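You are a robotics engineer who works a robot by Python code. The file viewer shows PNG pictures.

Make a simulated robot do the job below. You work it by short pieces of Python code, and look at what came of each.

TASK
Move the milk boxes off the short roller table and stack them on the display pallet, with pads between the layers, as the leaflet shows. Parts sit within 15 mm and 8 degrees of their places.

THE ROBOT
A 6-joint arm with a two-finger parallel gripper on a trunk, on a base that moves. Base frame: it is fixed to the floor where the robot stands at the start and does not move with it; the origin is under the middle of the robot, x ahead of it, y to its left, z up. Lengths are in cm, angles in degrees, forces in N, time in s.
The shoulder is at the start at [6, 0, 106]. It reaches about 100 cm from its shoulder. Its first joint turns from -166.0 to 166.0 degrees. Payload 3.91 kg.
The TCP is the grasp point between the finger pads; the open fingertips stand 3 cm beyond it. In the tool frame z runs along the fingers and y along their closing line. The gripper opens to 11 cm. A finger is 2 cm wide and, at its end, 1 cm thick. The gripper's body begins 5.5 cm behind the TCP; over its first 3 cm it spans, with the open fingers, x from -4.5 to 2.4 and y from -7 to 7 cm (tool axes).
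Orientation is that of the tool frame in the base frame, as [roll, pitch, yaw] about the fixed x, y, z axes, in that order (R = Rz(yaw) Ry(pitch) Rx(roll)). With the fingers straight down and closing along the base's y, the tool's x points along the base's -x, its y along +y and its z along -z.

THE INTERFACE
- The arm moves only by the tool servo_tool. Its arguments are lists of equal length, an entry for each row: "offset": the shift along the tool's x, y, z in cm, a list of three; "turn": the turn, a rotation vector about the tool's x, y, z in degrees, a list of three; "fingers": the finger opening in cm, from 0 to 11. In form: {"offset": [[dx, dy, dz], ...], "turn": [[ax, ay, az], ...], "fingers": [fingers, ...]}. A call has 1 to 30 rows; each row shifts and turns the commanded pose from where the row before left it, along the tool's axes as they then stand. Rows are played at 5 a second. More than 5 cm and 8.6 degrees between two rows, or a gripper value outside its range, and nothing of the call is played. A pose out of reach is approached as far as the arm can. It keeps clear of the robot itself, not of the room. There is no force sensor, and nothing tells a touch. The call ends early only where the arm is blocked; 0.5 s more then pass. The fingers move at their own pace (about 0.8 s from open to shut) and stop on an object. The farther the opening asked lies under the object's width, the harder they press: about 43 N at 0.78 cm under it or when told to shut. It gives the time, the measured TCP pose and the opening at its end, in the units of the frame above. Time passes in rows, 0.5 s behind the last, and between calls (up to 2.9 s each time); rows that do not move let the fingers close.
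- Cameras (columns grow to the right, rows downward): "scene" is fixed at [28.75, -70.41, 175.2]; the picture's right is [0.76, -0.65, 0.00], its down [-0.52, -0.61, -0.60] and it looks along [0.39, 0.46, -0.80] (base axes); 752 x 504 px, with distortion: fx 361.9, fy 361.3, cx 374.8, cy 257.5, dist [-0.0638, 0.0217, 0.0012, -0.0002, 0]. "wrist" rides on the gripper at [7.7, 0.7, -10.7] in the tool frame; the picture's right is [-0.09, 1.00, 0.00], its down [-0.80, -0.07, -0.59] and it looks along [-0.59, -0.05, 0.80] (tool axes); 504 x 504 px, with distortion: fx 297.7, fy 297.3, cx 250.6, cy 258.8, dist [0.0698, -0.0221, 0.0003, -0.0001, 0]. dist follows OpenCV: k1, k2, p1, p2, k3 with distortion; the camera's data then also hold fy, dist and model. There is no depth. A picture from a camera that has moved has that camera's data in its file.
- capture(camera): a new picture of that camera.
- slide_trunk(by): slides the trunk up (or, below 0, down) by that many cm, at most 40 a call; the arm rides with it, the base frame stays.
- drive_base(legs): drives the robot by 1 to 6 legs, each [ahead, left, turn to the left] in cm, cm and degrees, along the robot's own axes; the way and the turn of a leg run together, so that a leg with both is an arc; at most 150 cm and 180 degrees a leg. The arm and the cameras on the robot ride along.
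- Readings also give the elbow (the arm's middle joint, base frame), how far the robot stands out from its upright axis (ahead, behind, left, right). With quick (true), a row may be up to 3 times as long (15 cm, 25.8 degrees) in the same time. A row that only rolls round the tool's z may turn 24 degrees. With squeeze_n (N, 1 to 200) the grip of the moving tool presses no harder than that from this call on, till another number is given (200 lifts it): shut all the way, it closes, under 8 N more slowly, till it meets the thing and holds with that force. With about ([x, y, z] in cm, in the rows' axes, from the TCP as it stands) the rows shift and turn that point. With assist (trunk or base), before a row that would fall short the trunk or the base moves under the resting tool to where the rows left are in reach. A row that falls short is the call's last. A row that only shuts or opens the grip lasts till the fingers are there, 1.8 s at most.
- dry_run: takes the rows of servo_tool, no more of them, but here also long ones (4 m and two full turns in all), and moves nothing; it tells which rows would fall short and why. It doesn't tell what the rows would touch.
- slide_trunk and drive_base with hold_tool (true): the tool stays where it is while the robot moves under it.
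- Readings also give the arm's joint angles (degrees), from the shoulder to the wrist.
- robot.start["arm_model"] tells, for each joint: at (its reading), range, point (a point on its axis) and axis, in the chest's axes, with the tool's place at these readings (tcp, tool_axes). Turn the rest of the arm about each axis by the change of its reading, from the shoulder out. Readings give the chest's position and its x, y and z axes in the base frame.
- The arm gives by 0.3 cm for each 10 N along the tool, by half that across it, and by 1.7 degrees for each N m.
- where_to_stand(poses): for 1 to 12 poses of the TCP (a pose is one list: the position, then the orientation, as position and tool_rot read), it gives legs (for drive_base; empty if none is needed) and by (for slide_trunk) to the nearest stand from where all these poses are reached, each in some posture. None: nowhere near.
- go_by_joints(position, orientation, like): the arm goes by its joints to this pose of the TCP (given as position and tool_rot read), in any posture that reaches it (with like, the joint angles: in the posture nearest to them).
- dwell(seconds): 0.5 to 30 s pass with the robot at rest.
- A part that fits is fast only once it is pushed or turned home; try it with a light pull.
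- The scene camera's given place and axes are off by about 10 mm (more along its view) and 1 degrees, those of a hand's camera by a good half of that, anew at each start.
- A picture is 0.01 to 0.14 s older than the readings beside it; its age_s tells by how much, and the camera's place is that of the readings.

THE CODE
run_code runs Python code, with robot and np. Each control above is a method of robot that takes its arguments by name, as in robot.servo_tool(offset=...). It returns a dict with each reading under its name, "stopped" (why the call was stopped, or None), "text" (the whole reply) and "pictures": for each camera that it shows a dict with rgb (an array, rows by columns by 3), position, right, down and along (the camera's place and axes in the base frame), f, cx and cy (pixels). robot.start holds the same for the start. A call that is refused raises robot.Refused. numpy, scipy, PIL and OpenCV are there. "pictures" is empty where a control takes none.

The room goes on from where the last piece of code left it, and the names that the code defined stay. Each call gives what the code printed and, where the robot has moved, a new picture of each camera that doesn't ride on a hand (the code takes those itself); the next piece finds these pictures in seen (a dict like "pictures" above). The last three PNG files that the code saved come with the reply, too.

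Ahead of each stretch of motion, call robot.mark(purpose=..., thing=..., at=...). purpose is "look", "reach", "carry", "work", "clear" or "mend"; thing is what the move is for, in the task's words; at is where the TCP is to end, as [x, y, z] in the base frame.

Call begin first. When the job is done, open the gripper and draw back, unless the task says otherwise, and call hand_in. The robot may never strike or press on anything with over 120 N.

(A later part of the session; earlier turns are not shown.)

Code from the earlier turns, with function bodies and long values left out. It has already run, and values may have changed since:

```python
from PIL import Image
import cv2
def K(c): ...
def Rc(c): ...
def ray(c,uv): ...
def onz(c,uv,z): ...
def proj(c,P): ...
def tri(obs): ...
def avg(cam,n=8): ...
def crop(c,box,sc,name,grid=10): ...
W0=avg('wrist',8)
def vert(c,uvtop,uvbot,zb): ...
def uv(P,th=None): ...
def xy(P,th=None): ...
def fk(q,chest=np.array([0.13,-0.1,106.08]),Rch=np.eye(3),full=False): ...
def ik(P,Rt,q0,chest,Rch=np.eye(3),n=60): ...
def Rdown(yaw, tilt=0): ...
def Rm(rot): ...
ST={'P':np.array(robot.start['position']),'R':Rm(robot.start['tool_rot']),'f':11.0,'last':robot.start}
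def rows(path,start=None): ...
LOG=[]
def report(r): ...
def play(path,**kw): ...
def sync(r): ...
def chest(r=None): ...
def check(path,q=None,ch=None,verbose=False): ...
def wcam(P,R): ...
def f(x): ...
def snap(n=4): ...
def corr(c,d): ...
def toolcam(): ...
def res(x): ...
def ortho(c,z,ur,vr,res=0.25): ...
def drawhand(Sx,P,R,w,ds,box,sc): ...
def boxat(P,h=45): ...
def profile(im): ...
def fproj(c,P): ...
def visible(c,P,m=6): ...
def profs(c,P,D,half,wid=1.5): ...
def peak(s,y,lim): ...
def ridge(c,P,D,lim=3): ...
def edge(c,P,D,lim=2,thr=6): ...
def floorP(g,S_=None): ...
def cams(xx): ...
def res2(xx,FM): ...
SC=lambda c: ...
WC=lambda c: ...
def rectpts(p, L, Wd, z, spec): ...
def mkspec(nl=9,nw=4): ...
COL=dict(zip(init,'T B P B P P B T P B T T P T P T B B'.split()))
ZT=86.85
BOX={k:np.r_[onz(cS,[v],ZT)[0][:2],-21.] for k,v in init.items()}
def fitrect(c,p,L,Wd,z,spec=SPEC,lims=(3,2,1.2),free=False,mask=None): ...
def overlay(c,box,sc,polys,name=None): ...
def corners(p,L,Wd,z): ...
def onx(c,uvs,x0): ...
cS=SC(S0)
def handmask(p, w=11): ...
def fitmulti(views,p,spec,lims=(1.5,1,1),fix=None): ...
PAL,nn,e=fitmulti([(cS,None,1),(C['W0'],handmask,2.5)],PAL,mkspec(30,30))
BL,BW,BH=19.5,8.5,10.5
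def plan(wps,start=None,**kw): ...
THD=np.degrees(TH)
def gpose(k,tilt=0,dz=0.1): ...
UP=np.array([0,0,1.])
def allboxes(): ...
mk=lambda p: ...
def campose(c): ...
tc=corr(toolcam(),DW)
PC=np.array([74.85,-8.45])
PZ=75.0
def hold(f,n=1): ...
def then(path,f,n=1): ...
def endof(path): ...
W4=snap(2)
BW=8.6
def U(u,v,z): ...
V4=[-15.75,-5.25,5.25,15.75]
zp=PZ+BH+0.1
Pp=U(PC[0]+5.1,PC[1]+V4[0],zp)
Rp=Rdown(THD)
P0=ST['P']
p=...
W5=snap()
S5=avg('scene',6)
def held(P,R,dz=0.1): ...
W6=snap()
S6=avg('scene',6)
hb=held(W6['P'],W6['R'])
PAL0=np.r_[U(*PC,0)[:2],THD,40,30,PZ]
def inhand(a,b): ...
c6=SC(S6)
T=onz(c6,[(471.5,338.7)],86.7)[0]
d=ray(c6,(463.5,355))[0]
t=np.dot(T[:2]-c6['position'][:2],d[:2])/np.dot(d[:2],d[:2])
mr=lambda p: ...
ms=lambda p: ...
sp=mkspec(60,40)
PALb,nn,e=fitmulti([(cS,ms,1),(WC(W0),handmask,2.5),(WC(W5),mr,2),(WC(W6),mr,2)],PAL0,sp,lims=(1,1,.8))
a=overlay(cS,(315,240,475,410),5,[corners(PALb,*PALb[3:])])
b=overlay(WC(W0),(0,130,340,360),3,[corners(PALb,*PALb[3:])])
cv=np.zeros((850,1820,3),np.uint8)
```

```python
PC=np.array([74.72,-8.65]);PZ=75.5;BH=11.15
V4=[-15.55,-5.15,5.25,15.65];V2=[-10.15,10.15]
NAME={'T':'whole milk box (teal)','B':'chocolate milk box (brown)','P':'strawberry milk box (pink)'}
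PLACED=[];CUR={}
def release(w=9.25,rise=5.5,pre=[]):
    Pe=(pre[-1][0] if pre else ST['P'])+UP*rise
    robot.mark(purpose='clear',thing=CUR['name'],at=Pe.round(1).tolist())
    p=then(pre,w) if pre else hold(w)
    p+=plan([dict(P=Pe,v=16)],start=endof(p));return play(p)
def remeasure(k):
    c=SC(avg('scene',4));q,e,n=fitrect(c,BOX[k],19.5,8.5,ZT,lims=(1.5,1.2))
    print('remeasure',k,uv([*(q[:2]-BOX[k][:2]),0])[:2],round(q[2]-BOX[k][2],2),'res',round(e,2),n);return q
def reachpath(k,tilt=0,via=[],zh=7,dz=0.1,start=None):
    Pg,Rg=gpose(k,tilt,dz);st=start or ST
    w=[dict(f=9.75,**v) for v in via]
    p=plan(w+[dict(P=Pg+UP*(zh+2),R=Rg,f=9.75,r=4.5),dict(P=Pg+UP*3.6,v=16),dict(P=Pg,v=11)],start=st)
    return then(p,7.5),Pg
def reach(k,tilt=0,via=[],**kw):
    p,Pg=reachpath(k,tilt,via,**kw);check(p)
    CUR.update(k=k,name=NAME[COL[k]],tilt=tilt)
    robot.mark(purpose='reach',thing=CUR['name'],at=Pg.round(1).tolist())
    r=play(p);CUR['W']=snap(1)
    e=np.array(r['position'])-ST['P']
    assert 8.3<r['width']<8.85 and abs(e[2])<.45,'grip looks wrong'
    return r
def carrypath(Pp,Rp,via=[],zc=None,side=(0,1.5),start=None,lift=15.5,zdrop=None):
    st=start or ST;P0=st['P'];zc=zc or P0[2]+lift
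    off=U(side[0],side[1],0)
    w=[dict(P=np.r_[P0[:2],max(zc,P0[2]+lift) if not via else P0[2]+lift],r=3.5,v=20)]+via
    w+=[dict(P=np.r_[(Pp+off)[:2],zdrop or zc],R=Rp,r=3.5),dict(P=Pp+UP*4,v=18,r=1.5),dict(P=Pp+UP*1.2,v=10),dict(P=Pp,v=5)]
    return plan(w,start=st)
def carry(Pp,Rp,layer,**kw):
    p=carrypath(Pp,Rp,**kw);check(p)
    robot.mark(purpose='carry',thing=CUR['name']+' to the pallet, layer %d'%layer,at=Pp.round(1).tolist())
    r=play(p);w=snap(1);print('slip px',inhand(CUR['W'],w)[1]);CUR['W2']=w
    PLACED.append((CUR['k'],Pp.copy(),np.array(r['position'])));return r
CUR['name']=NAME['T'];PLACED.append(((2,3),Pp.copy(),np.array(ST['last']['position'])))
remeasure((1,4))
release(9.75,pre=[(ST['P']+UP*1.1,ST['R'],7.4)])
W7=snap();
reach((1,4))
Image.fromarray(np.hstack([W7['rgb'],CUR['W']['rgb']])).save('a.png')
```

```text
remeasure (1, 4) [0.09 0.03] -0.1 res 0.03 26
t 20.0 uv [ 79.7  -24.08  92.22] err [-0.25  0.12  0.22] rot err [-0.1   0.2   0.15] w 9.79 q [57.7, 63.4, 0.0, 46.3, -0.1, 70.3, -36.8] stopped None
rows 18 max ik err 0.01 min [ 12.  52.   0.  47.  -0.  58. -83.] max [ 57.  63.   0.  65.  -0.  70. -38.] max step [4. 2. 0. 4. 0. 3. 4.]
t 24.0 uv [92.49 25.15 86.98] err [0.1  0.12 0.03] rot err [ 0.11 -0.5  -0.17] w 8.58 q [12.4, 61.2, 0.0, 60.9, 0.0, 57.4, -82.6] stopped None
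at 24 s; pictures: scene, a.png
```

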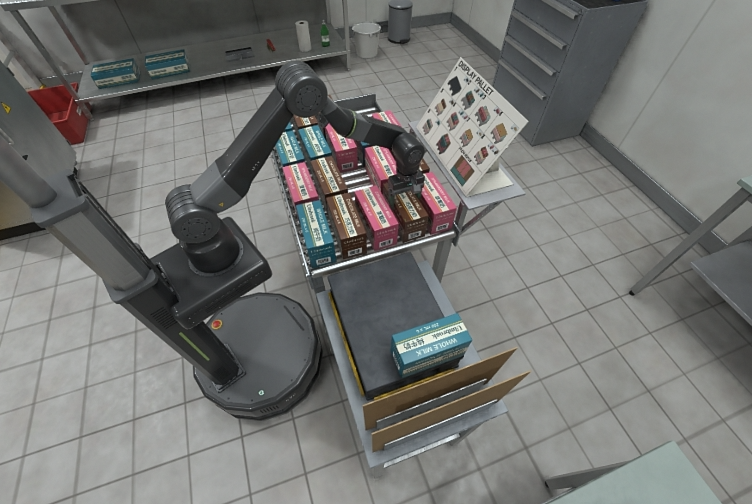

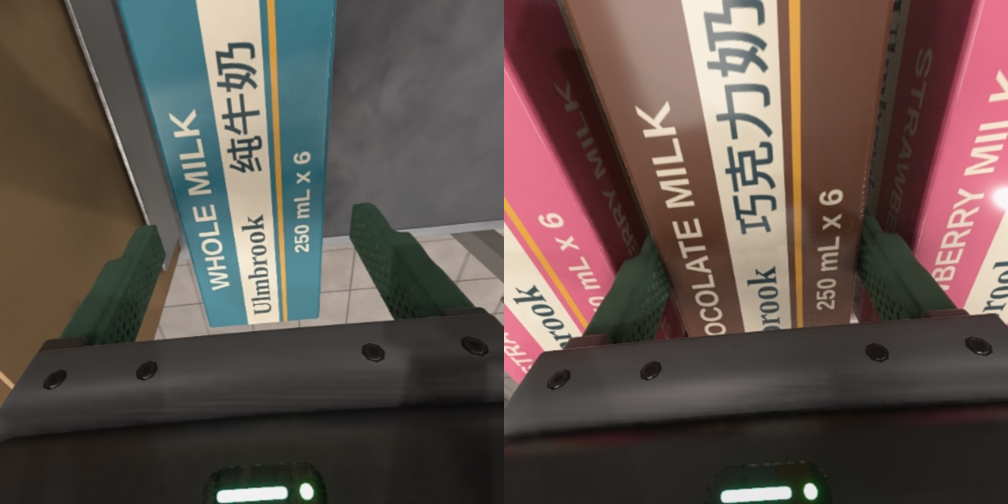

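```python
for kk in BOX: BOX[kk][:2]+=xy([.08,0,0])[:2]
def measure(Pp,yaw,ztop,c=None,show=True):
    c=c or SC(avg('scene',4));q,e,n=fitrect(c,np.r_[Pp[:2],yaw],19.5,8.5,ztop,lims=(2.5,1.5,1.2))
    d=uv([*q[:2],0])[:2]-PC
    if show: print('box at du,dv',d,'yaw %.1f'%(q[2]-yaw),'res %.2f'%e,n)
    return q
measure(PLACED[0][1],THD+90,86.65)
Z1=86.6
carry(U(PC[0]+5.05,PC[1]+V4[1],Z1),Rdown(THD),1)
Image.fromarray(CUR['W2']['rgb']).resize((1008,1008)).save('a.png')
```

```text
box at du,dv [  5.13 -15.51] yaw 0.2 res 0.18 26
rows 23 max ik err 0.01 min [ 13.  45.   0.  56.  -0.  56. -83.] max [ 50.  61.   0.  65.   0.  73. -28.] max step [3. 3. 0. 2. 0. 4. 6.]
t 28.9 uv [ 79.64 -13.72  86.85] err [-0.13  0.08  0.25] rot err [-0.2  -0.2   0.25] w 8.58 q [50.1, 59.8, 0.0, 64.4, -0.1, 55.4, -29.4] stopped None
slip px [0.16 0.11]
at 29 s; pictures: scene, a.png
```

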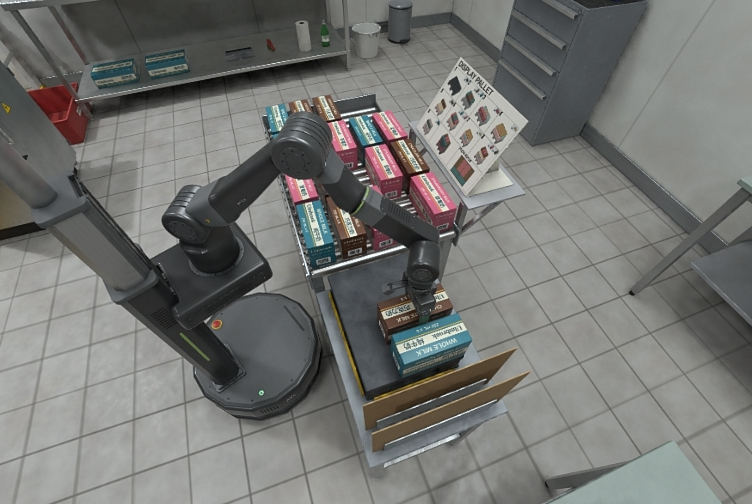

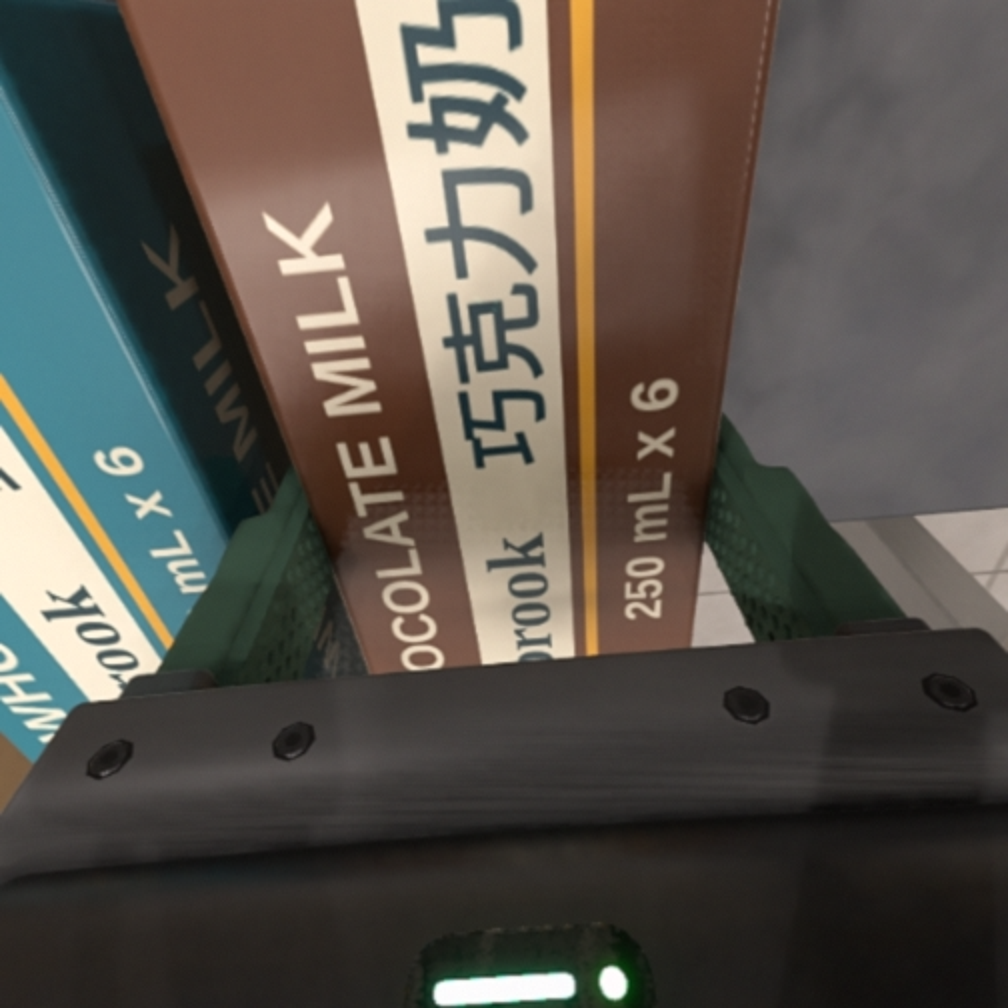

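```python
Z1=86.7
release();remeasure((1,2))
reach((1,2))
carry(U(PC[0]+5.05,PC[1]+V4[2],Z1),Rdown(THD),1)
assert abs(ST['last']['position'][2]-Z1)<.5
a=CUR['W2']['rgb']
release();remeasure((1,1))
reach((1,1))
carry(U(PC[0]+5.05,PC[1]+V4[3],Z1),Rdown(THD),1)
Image.fromarray(np.hstack([a,CUR['W2']['rgb']])).save('a.png')
```

```text
t 31.0 uv [ 79.71 -13.64  92.17] err [-0.06  0.16  0.07] rot err [-0.3  -0.1  -0.25] w 9.3 q [50.0, 55.4, 0.0, 63.3, -0.1, 60.9, -28.8] stopped None
remeasure (1, 2) [0.03 0.02] -0.21 res 0.14 20
rows 17 max ik err 0.01 min [  8.  34.   0.  64.  -0.  33. -76.] max [ 49.  55.   0. 103.  -0.  61. -31.] max step [5. 3. 0. 5. 0. 4. 5.]
t 35.1 uv [70.93 25.21 87.18] err [-0.16  0.19  0.23] rot err [-0.2  -0.3   0.05] w 8.58 q [8.0, 43.7, 0.0, 103.1, -0.4, 32.9, -75.8] stopped None
rows 22 max ik err 0.01 min [  8.  27.   0.  72.  -0.  35. -77.] max [ 41.  56.   0. 102.   0.  66. -19.] max step [3. 5. 0. 3. 0. 6. 6.]
t 39.9 uv [79.77 -3.34 87.04] err [-0.    0.06  0.34] rot err [-0.1   0.   -0.05] w 8.58 q [41.0, 55.0, 0.0, 75.5, -0.1, 49.3, -19.9] stopped None
slip px [0.59 1.07]
t 41.7 uv [79.91 -3.27 92.19] err [ 0.14  0.13 -0.01] rot err [-0.1   0.   -0.05] w 9.27 q [40.9, 50.1, 0.0, 74.7, -0.1, 55.2, -20.0] stopped None
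remeasure (1, 1) [-0.    0.04] -0.09 res 0.06 23
rows 17 max ik err 0.00 min [  4.  25.   0.  76.  -0.  21. -71.] max [ 41.  50.   0. 121.  -0.  55. -22.] max step [5. 5. 0. 5. 0. 5. 6.]
t 45.9 uv [60.31 25.2  86.94] err [-0.05  0.14 -0.01] rot err [-0.   -0.1   0.03] w 8.58 q [3.5, 38.1, 0.0, 120.9, -0.4, 21.0, -70.2] stopped None
rows 22 max ik err 0.01 min [  4.  16.   0.  80.   0.  23. -71.] max [ 31.  52.   0. 120.   0.  63.  -8.] max step [3. 6. 0. 4. 0. 8. 7.]
t 50.7 uv [79.62  7.2  86.87] err [-0.15  0.2   0.17] rot err [ 0.1   0.1  -0.25] w 8.58 q [30.5, 51.8, 0.0, 83.4, 0.0, 44.7, -9.5] stopped None
slip px [0.17 0.12]
at 51 s; pictures: scene, a.png
```

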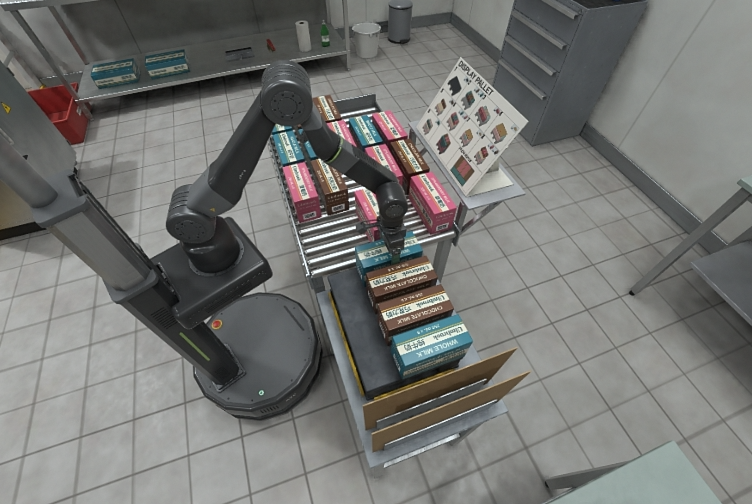

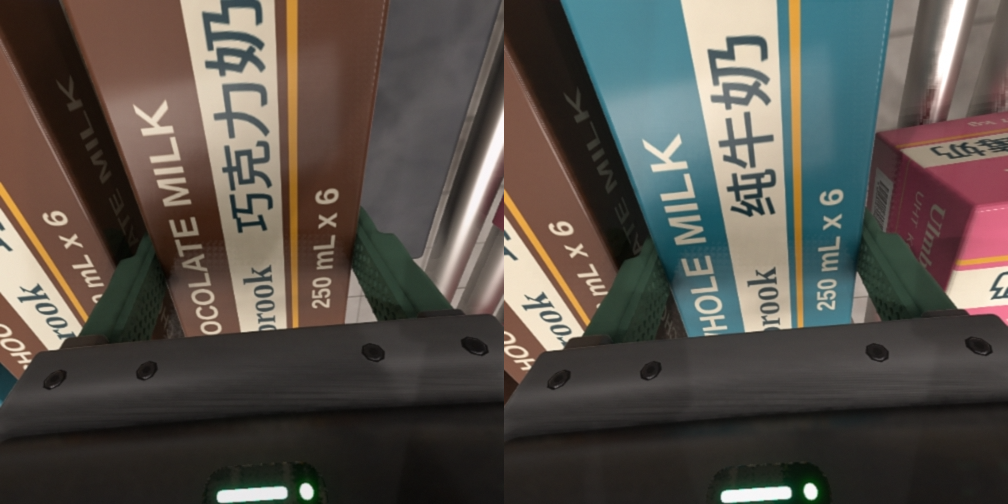

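```python
ST['P']=ST['P']+U(-.06,.12,0)
release();
reach((1,3))
c=SC(avg('scene',6))
QS=[measure(pp,THD+90,86.7,c) for k_,pp,m in PLACED]
overlay(c,(300,170,540,410),5,[corners(q,19.5,8.5,86.7) for q in QS]+[corners(PALb,*PALb[3:])],'a.png');
```

```text
t 52.9 uv [79.67  7.17 92.17] err [-0.04  0.05 -0.03] rot err [ 0.1   0.1  -0.25] w 9.33 q [30.4, 46.5, 0.0, 82.4, 0.0, 51.2, -9.3] stopped None
rows 18 max ik err 0.01 min [ 11.  43.   0.  82.  -0.  45. -82.] max [ 30.  52.   0.  83.  -0.  54. -11.] max step [2. 3. 0. 1. 0. 3. 6.]
t 57.3 uv [81.76 25.1  86.91] err [-0.01  0.07 -0.04] rot err [-0.01  0.4   0.03] w 8.58 q [10.8, 51.8, 0.0, 83.2, 0.0, 45.3, -81.7] stopped None
box at du,dv [  5.14 -15.89] yaw 0.1 res 0.03 26
box at du,dv [ 4.82 -5.59] yaw -0.1 res 0.06 25
box at du,dv [5.01 4.81] yaw -0.3 res 0.05 25
box at du,dv [ 4.74 15.67] yaw 0.3 res 0.12 24
at 57 s; pictures: scene, a.png
```

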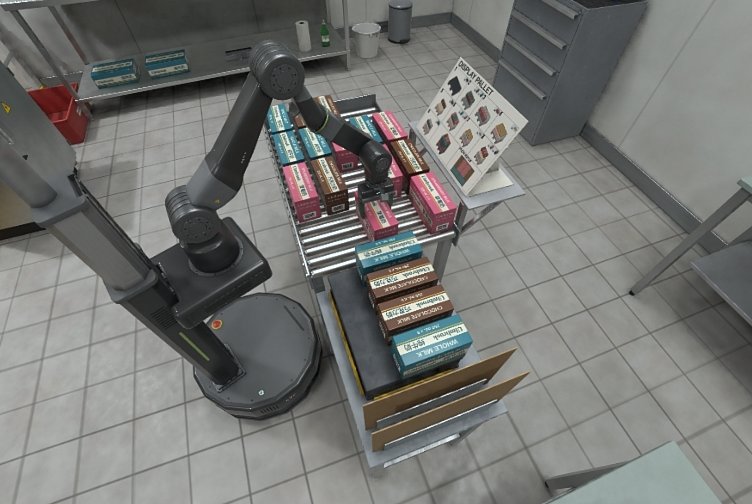

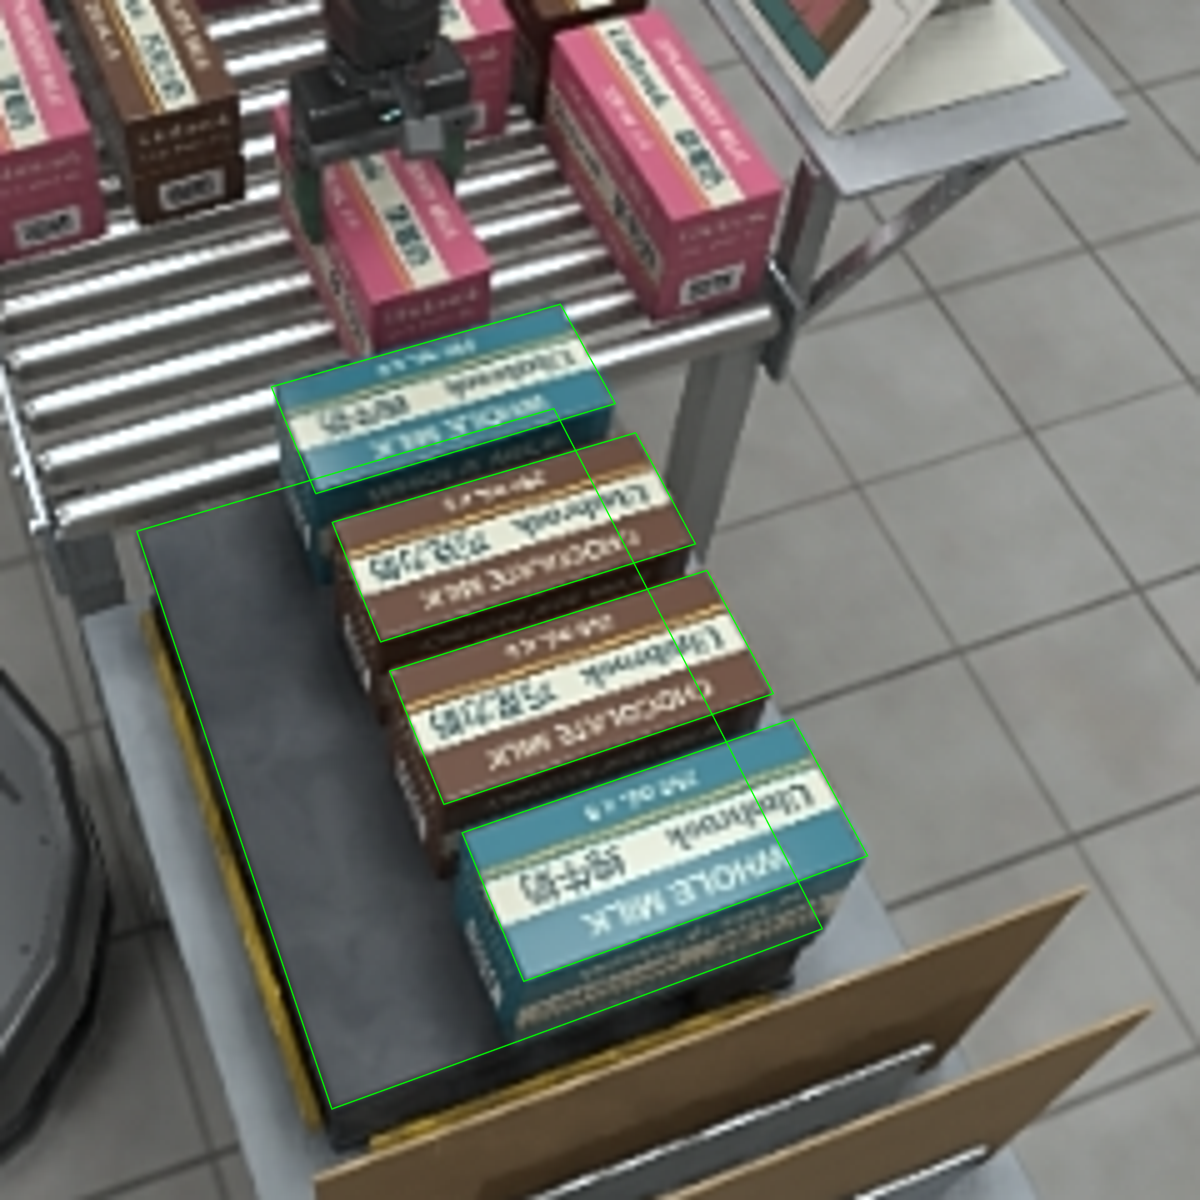

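```python
c=WC(CUR['W2'])
def linefit(c,A,B,lim=12,n=20):
    P=np.linspace(A,B,n);D=np.tile((B-A)/np.linalg.norm(B-A),(n,1));ok=visible(c,P,lim+3)&handmask(fproj(c,P),8.6)
    m,nn,o=edge(c,P,D,lim);ok&=o
    return uv(onz(c,m[ok],A[2]))
ims=[]
im=overlay(c,(0,0,504,360),3,[[U(71,PC[1]+9.55,86.7),U(86,PC[1]+9.55,86.7)],[U(71,PC[1]+9.11,86.7),U(86,PC[1]+9.11,86.7)],[U(71,PC[1]+15.67-4.3,86.7),U(86,PC[1]+15.67-4.3,86.7)],[U(71,PC[1]+15.67+4.3,86.7),U(86,PC[1]+15.67+4.3,86.7)]],'a.png')
for l in LOG: print(l[0],l[5])
```

```text
4.0 11.0
9.6 9.7
11.5 8.61
17.3 8.61
18.2 8.59
20.0 9.79
24.0 8.58
28.9 8.58
31.0 9.3
35.1 8.58
39.9 8.58
41.7 9.27
45.9 8.58
50.7 8.58
52.9 9.33
57.3 8.58
at 57 s; pictures: a.png
```

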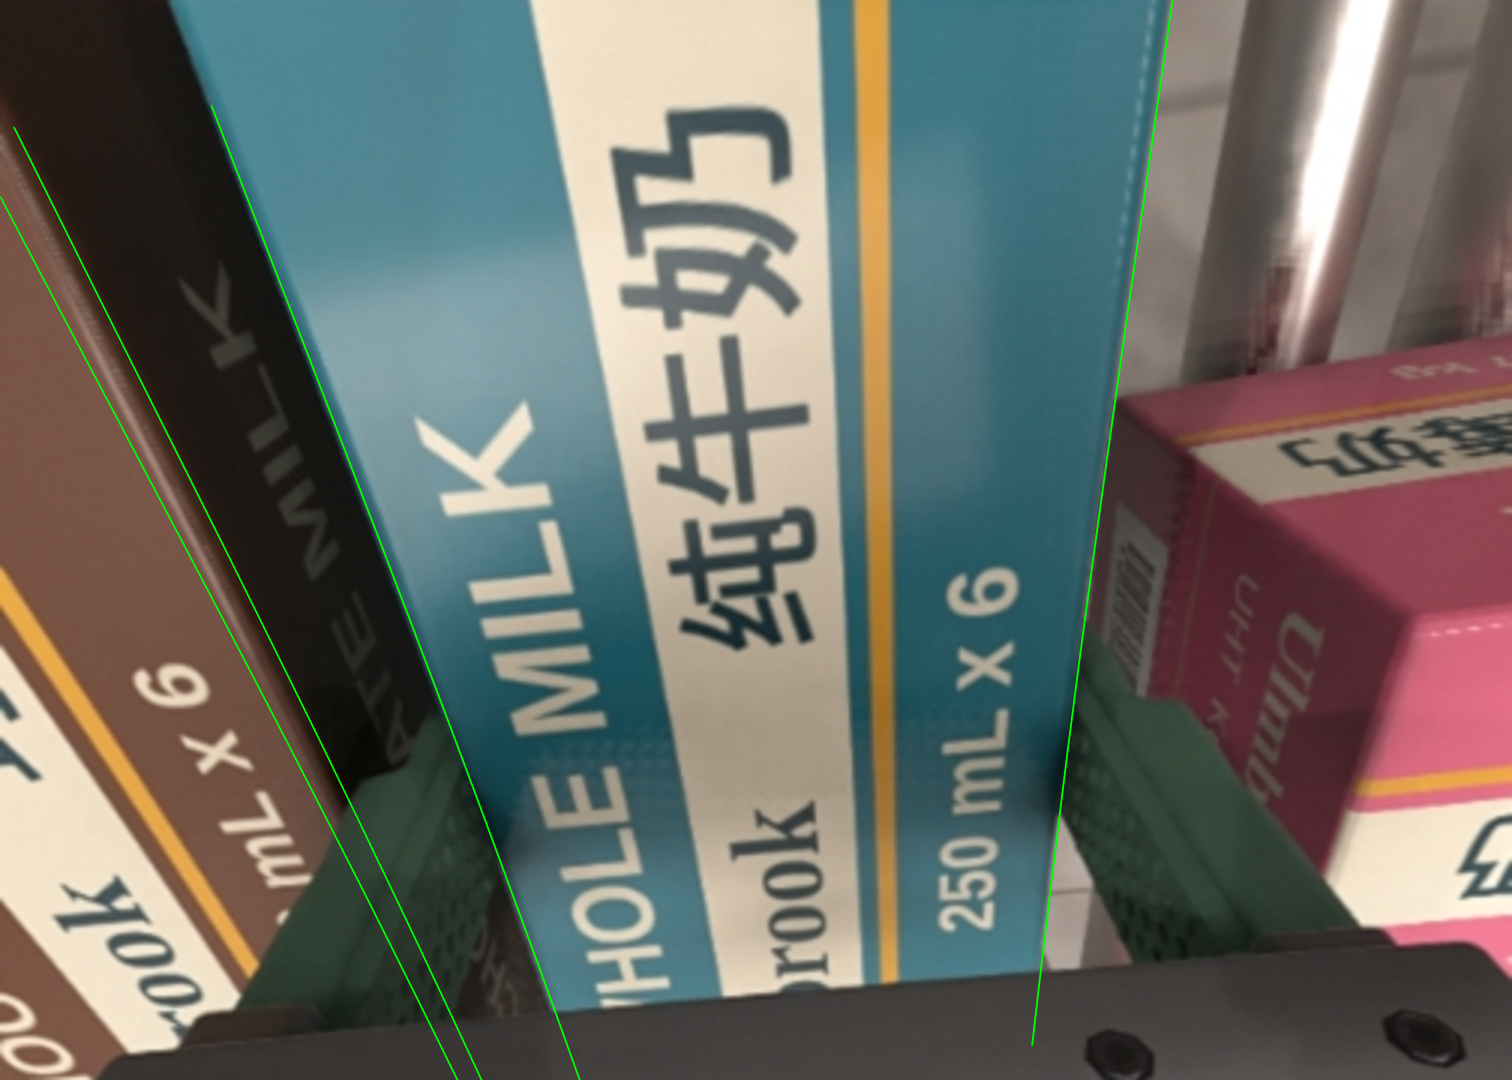

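```python
for kk in [(1,5),(2,1),(2,2),(2,4),(2,5),(3,1),(3,2)]: remeasure(kk)
c=SC(S5)
for kk in [(2,4),(3,3),(3,4)]:
    q,e,n=fitrect(c,BOX[kk],19.5,8.5,ZT,lims=(1.5,1.2));print(kk,uv([*(q[:2]-BOX[kk][:2]),0])[:2],e,n)
w=avg('wrist',4)
overlay(WC(w),(0,0,504,360),3,[],'a.png')
print(onx(tc,[(370/3-.5,778/3-.5),(405/3-.5,768/3-.5),(432/3-.5,716/3-.5),(240/3-.5,1002/3-.5),(1180/3-.5,700/3-.5),(1138/3-.5,697/3-.5),(1355/3-.5,927/3-.5)],.96))
```

```text
remeasure (1, 5) [0.  0.1] 0.06 res 0.05 26
remeasure (2, 1) [-0.02 -0.01] 0.03 res 0.11 23
remeasure (2, 2) [0.02 0.01] 0.19 res 0.12 25
remeasure (2, 4) [ 0.06 -0.02] 0.03 res 0.08 18
remeasure (2, 5) [0.01 0.02] -0.05 res 0.06 24
remeasure (3, 1) [-0.    0.04] -0.06 res 0.13 21
remeasure (3, 2) [-0.01 -0.01] 0.05 res 0.07 20
(2, 4) [ 0.01 -0.  ] 0.07228259321501973 26
(3, 3) [0.01 0.05] 0.08145701168925638 24
(3, 4) [0.   0.08] 0.0595223322325161 22
[[ 0.96 -5.76  0.17]
 [ 0.96 -5.3   0.34]
 [ 0.96 -5.28  1.76]
 [ 0.96 -5.82 -3.88]
 [ 0.96  5.79  0.15]
 [ 0.96  5.29  0.33]
 [ 0.96  5.75 -4.16]]
at 57 s; pictures: a.png
```

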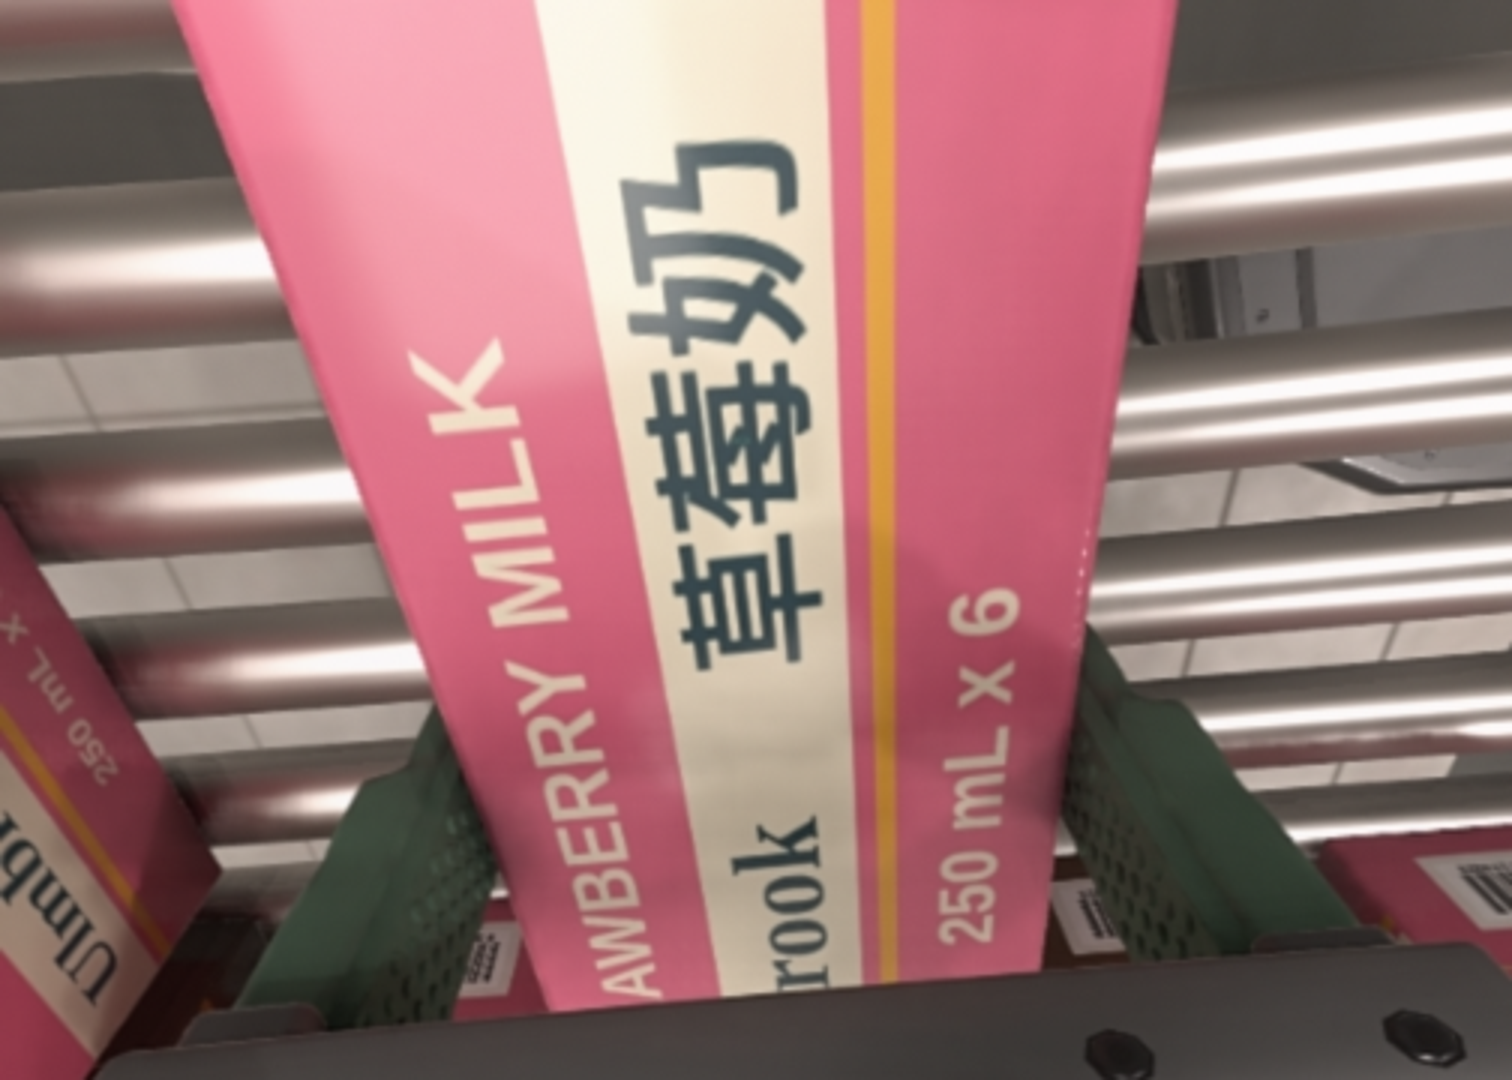

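```python
def carrypath(Pp,Rp,via=[],zc=None,side=(0,1.5),start=None,lift=15.5,zdrop=None,late=(0,0.3)):
    st=start or ST;P0=st['P'];zc=zc or P0[2]+lift
    off=U(side[0],side[1],0);lo=U(late[0],late[1],0)
    w=[dict(P=np.r_[P0[:2],max(zc,P0[2]+lift) if not via else P0[2]+lift],r=3.5,v=20)]+via
    w+=[dict(P=np.r_[(Pp+off)[:2],zdrop or zc],R=Rp,r=3.5),dict(P=Pp+lo*1.3+UP*4,v=18,r=1.5),dict(P=Pp+lo+UP*1.9,v=10,r=.4),dict(P=Pp+UP*.7,v=6,r=.3),dict(P=Pp,v=5)]
    return plan(w,start=st)
carry(U(PC[0]-10.5,PC[1]-10.15,Z1),Rdown(THD+90),1,side=(-1.3,0.8),late=(-.6,0))
assert abs(ST['last']['position'][2]-Z1)<.6
a=snap()
robot.mark(purpose='clear',thing=CUR['name'],at=(ST['P']+UP*5.5).round(1).tolist())
r=play(hold(9.15),squeeze_n=5)
b=snap()
Image.fromarray(np.hstack([a['rgb'],b['rgb']])).resize((1814,907)).save('a.png')
```

```text
rows 21 max ik err 0.01 min [  11.   32.    0.   79.    0.   46. -133.] max [ 64.  53.   0.  88.   0.  63. -82.] max step [6. 4. 0. 3. 0. 5. 6.]
t 61.8 uv [ 64.29 -18.93  86.94] err [ 0.07 -0.13  0.24] rot err [-0.2  -0.6   0.05] w 8.58 q [63.3, 52.3, 0.0, 81.4, 0.5, 45.4, -132.8] stopped None
slip px [0.06 0.16]
t 63.5 uv [ 64.25 -18.94  87.01] err [ 0.03 -0.14  0.31] rot err [-0.1  -0.5  -0.05] w 9.15 q [63.4, 52.5, 0.0, 81.1, 0.3, 45.9, -132.7] stopped None
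at 64 s; pictures: scene, a.png
```

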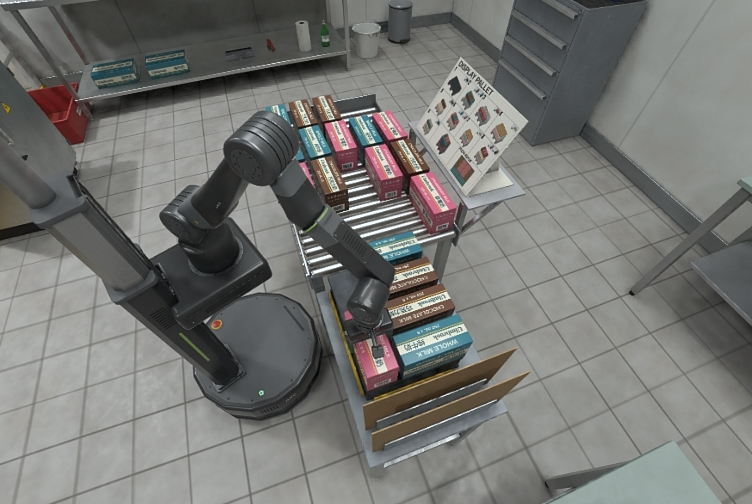

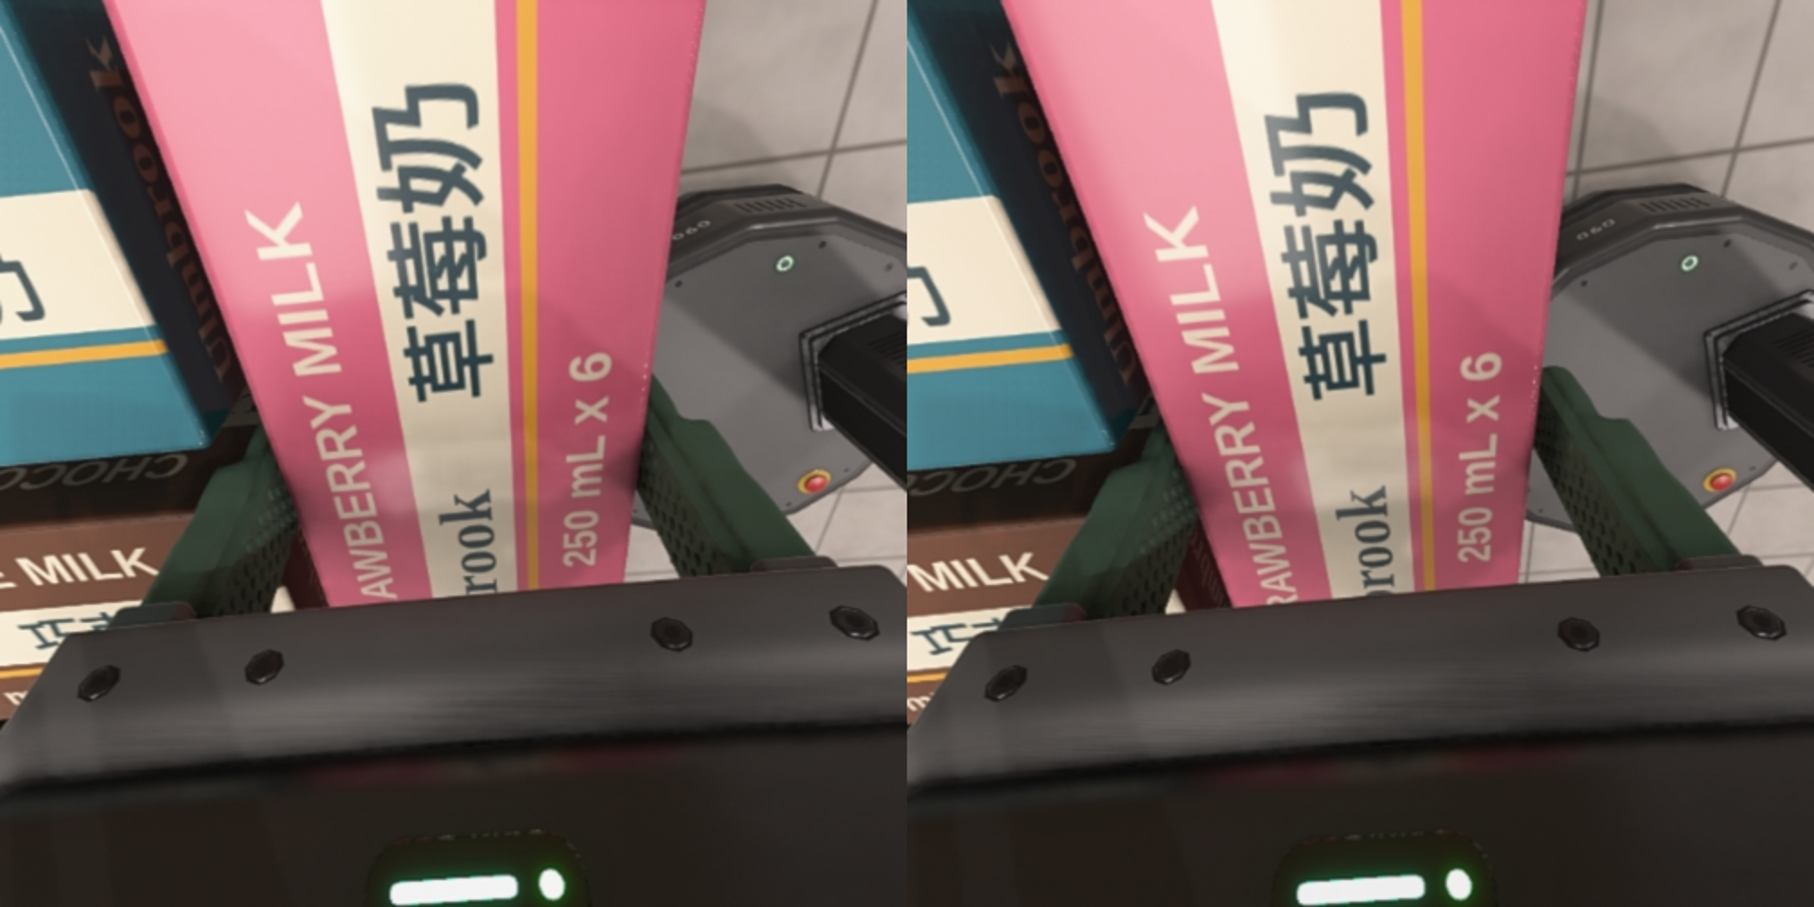

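```python
r=play(plan([dict(P=ST['P']+UP*5.5,v=16)]),squeeze_n=200)
remeasure((1,5))
reach((1,5))
c=SC(avg('scene',6))
def survey(c,idx,ztop,name='a.png'):
    Q=[measure(PLACED[i][1],THD+(0 if i in CROSS else 90),ztop,c) for i in idx]
    overlay(c,(300,170,540,410),5,[corners(q,19.5,8.5,ztop) for q in Q],name);return Q
CROSS={4,5,6,7,16,17}
survey(c,range(5),86.7);
```

```text
t 65.2 uv [ 64.3  -18.72  92.09] err [ 0.08  0.08 -0.11] rot err [0.1  0.   0.05] w 9.16 q [63.2, 47.5, 0.0, 80.3, 0.1, 52.2, -132.3] stopped None
remeasure (1, 5) [0.   0.11] 0.02 res 0.07 26
rows 18 max ik err 0.01 min [  14.   47.    0.   28.   -0.   52. -131.] max [ 62.  76.   0.  81.  -0.  81. -84.] max step [ 5.  5.  0. 10.  0.  5.  5.]
t 69.8 uv [102.94  25.04  86.83] err [-0.22  0.   -0.12] rot err [0.1  0.   0.13] w 8.59 q [13.7, 75.4, 0.0, 29.7, 0.1, 74.9, -83.7] stopped None
box at du,dv [  5.14 -15.88] yaw 0.2 res 0.05 25
box at du,dv [ 5.28 -5.5 ] yaw 0.7 res 0.04 25
box at du,dv [5.   4.81] yaw -0.3 res 0.05 25
box at du,dv [ 4.74 15.64] yaw 0.2 res 0.10 21
box at du,dv [-10.22 -10.16] yaw 0.0 res 0.12 26
at 70 s; pictures: scene, a.png
```

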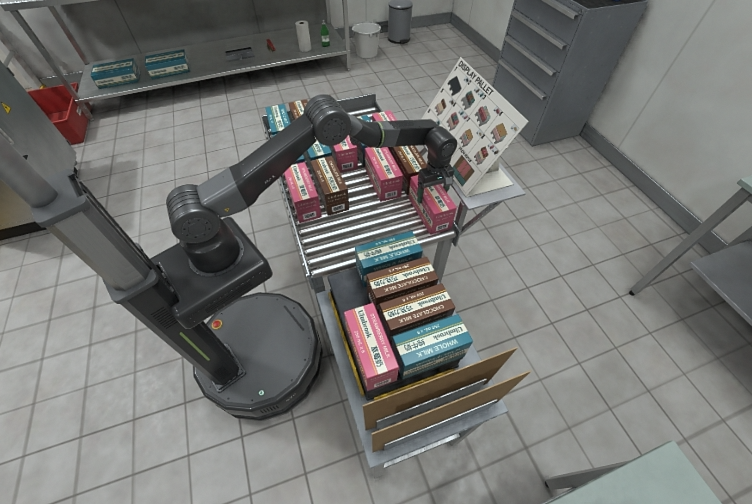

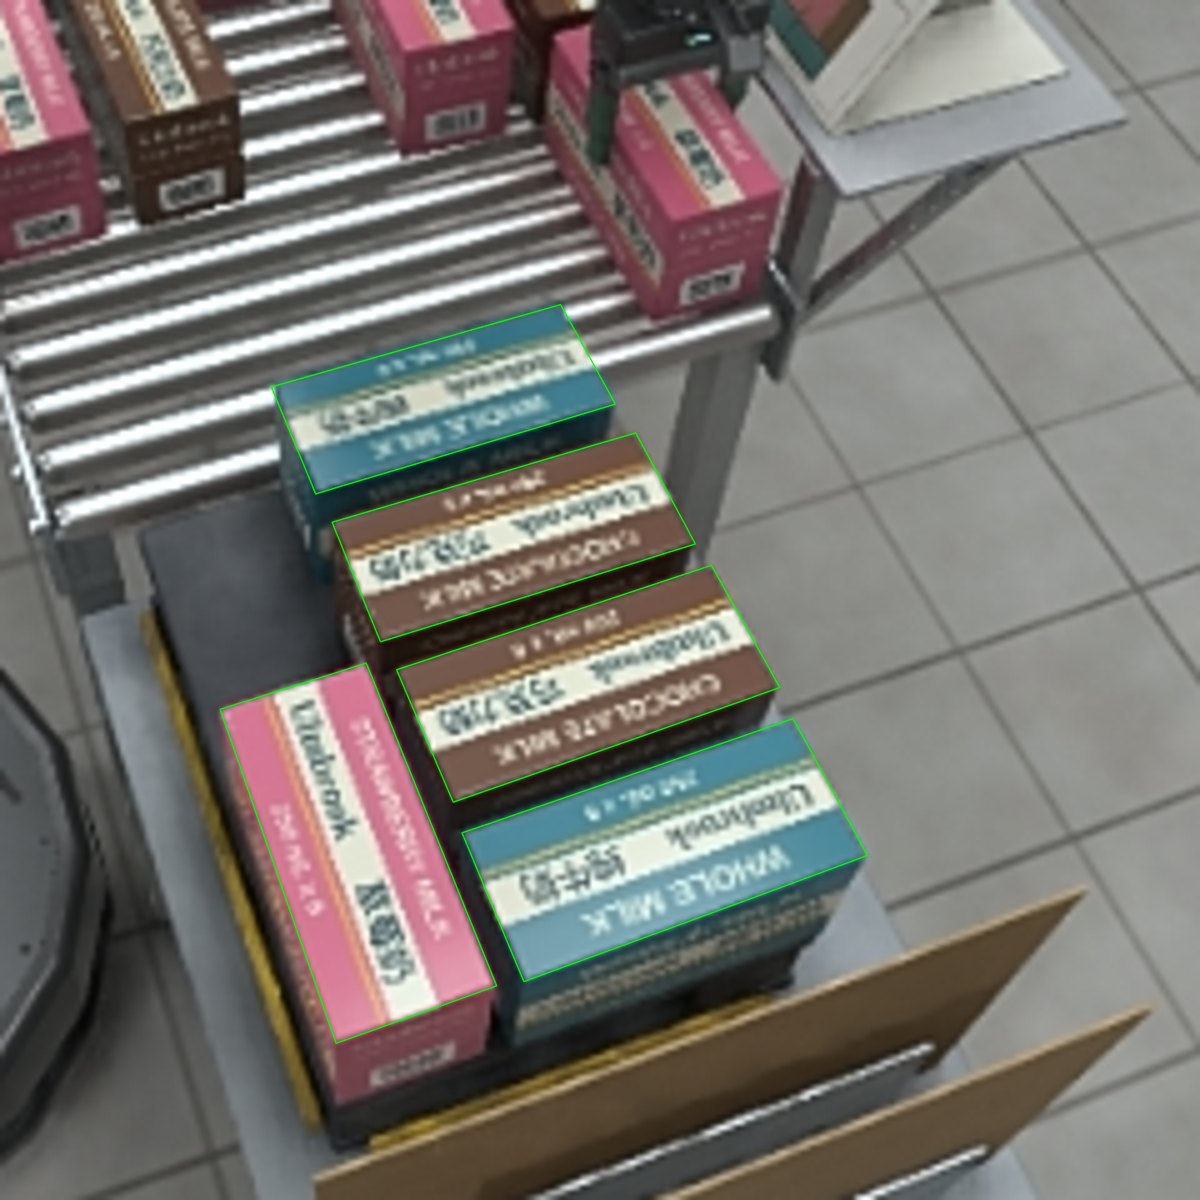

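```python
def release(w=9.1,rise=5.5):
    robot.mark(purpose='clear',thing=CUR['name'],at=(ST['P']+UP*rise).round(1).tolist())
    p=hold(w);p+=plan([dict(P=ST['P']+UP*rise,v=16)],start=endof(p));return play(p,squeeze_n=5)
def reach(k,tilt=0,via=[],**kw):
    p,Pg=reachpath(k,tilt,via,**kw);check(p)
    CUR.update(k=k,name=NAME[COL[k]],tilt=tilt)
    robot.mark(purpose='reach',thing=CUR['name'],at=Pg.round(1).tolist())
    r=play(p,squeeze_n=200);CUR['W']=snap(1)
    e=np.array(r['position'])-ST['P']
    assert 8.3<r['width']<8.85 and abs(e[2])<.5,'grip looks wrong'
    return r
carry(U(PC[0]-10.5,PC[1]+10.2,Z1),Rdown(THD+90),1,side=(-1.3,1.0),late=(-.6,0.1))
assert abs(ST['last']['position'][2]-Z1)<.6
release()
Sa=avg('scene',8)
crop(Sa,(350,335,545,470),8,'a.png',10)
```

```text
rows 21 max ik err 0.01 min [  14.   24.    0.   23.   -0.   31. -112.] max [ 42.  75.   0. 106.   0.  88. -84.] max step [ 5.  7.  0. 14.  0.  7.  4.]
t 74.4 uv [64.28  1.6  86.95] err [0.06 0.05 0.25] rot err [-0.3  -0.8   0.25] w 8.59 q [42.0, 42.9, 0.0, 105.6, 0.1, 30.5, -111.3] stopped None
slip px [0.05 0.09]
t 76.2 uv [64.39  1.61 92.31] err [0.17 0.06 0.11] rot err [-0.2  -0.3   0.35] w 9.03 q [41.9, 36.0, 0.0, 104.2, -0.1, 39.5, -111.2] stopped None
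at 76 s; pictures: scene, a.png
```

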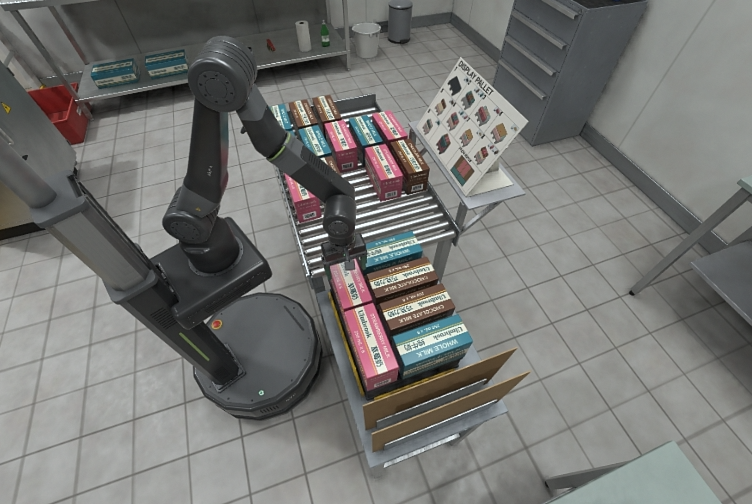

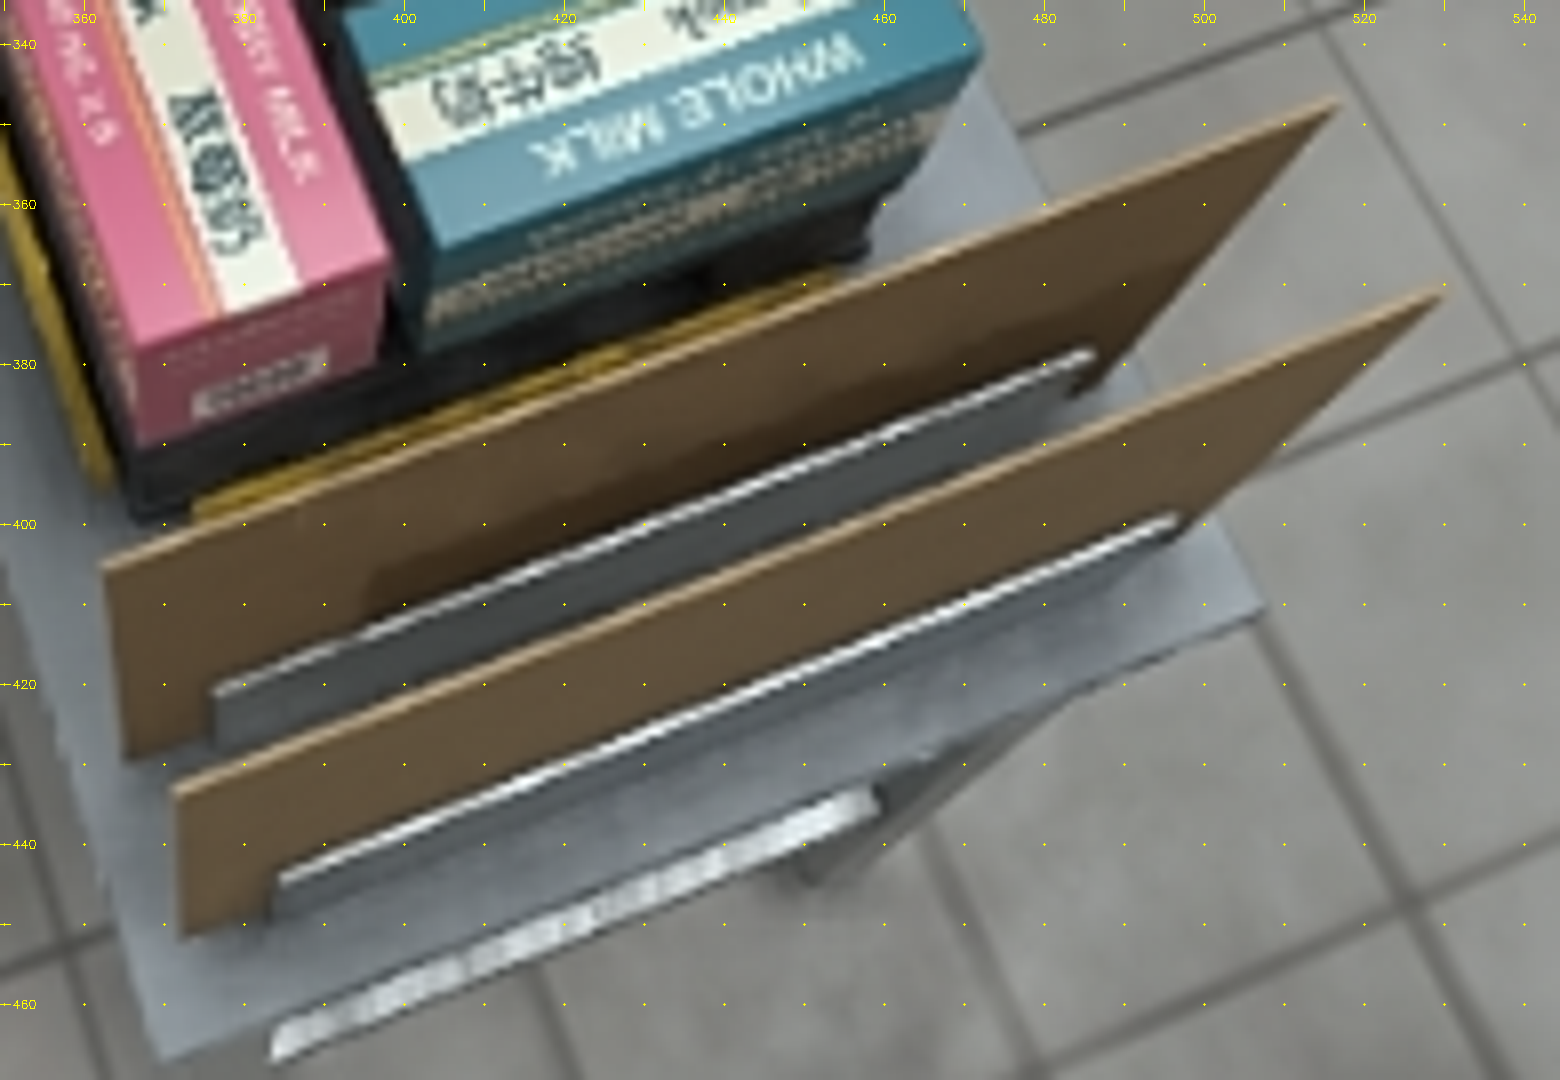

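```python
c=SC(Sa)
for z in (92,93,94,95):
    print(z,uv(onz(c,[(362.1,405.3),(517.3,346.8),(370.8,433.3),(530.3,370.3)],z)).ravel())
for z in (65,66,67):
    print('bottom',z,uv(onz(c,[(365,430),(372,452),(382.5,449.5),(369.5,467.5),(508,410.7),(316,293)],z))[:,:2].ravel())
for z in (72,74,76,78):
    print('wall',z,uv(onz(c,[(376.3,421.3),(486.3,378.5),(384.5,444.5),(497.3,399.3)],z))[:,:2].ravel())
crop(W7,(0,0,200,420),3,'a.png',20)
crop(W6,(0,0,200,420),3,'b.png',20)
print(uv(WC(W7)['position']),uv(c['position']))
QS=survey(c,range(6),86.75,'c.png')
```

```text
92 [ 56.89 -35.56  92.    96.95 -35.57  92.    56.78 -41.68  92.    96.69 -41.72  92.  ]
93 [ 56.84 -35.79  93.    96.43 -35.81  93.    56.74 -41.84  93.    96.17 -41.88  93.  ]
94 [ 56.79 -36.02  94.    95.9  -36.04  94.    56.69 -42.    94.    95.65 -42.04  94.  ]
95 [ 56.75 -36.26  95.    95.38 -36.27  95.    56.65 -42.16  95.    95.12 -42.2   95.  ]
bottom 65 [ 56.75 -35.98  56.73 -42.01  59.67 -42.4   54.82 -45.37  97.79 -45.44  54.96  12.29]
bottom 66 [ 56.72 -36.16  56.69 -42.13  59.61 -42.51  54.81 -45.46  97.38 -45.53  54.94  11.68]
bottom 67 [ 56.68 -36.33  56.66 -42.24  59.55 -42.62  54.79 -45.55  96.98 -45.62  54.92  11.08]
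wall 72 [ 60.08 -36.14  93.73 -36.11  60.15 -42.26  93.74 -42.33]
wall 74 [ 59.95 -36.51  92.95 -36.47  60.01 -42.5   92.95 -42.58]
wall 76 [ 59.81 -36.87  92.16 -36.84  59.87 -42.75  92.17 -42.82]
wall 78 [ 59.67 -37.24  91.38 -37.2   59.73 -43.    91.38 -43.07]
[ 71.64 -23.77 102.65] [ 52.97 -55.08 175.89]
box at du,dv [  5.13 -15.9 ] yaw 0.2 res 0.05 25
box at du,dv [ 5.26 -5.52] yaw 0.7 res 0.05 25
box at du,dv [5.04 4.78] yaw -0.3 res 0.05 24
box at du,dv [ 4.71 15.62] yaw -0.0 res 0.07 19
box at du,dv [-10.22 -10.18] yaw -0.1 res 0.14 26
box at du,dv [-10.13  10.09] yaw 0.1 res 0.13 24
at 76 s; pictures: a.png, b.png, c.png
```

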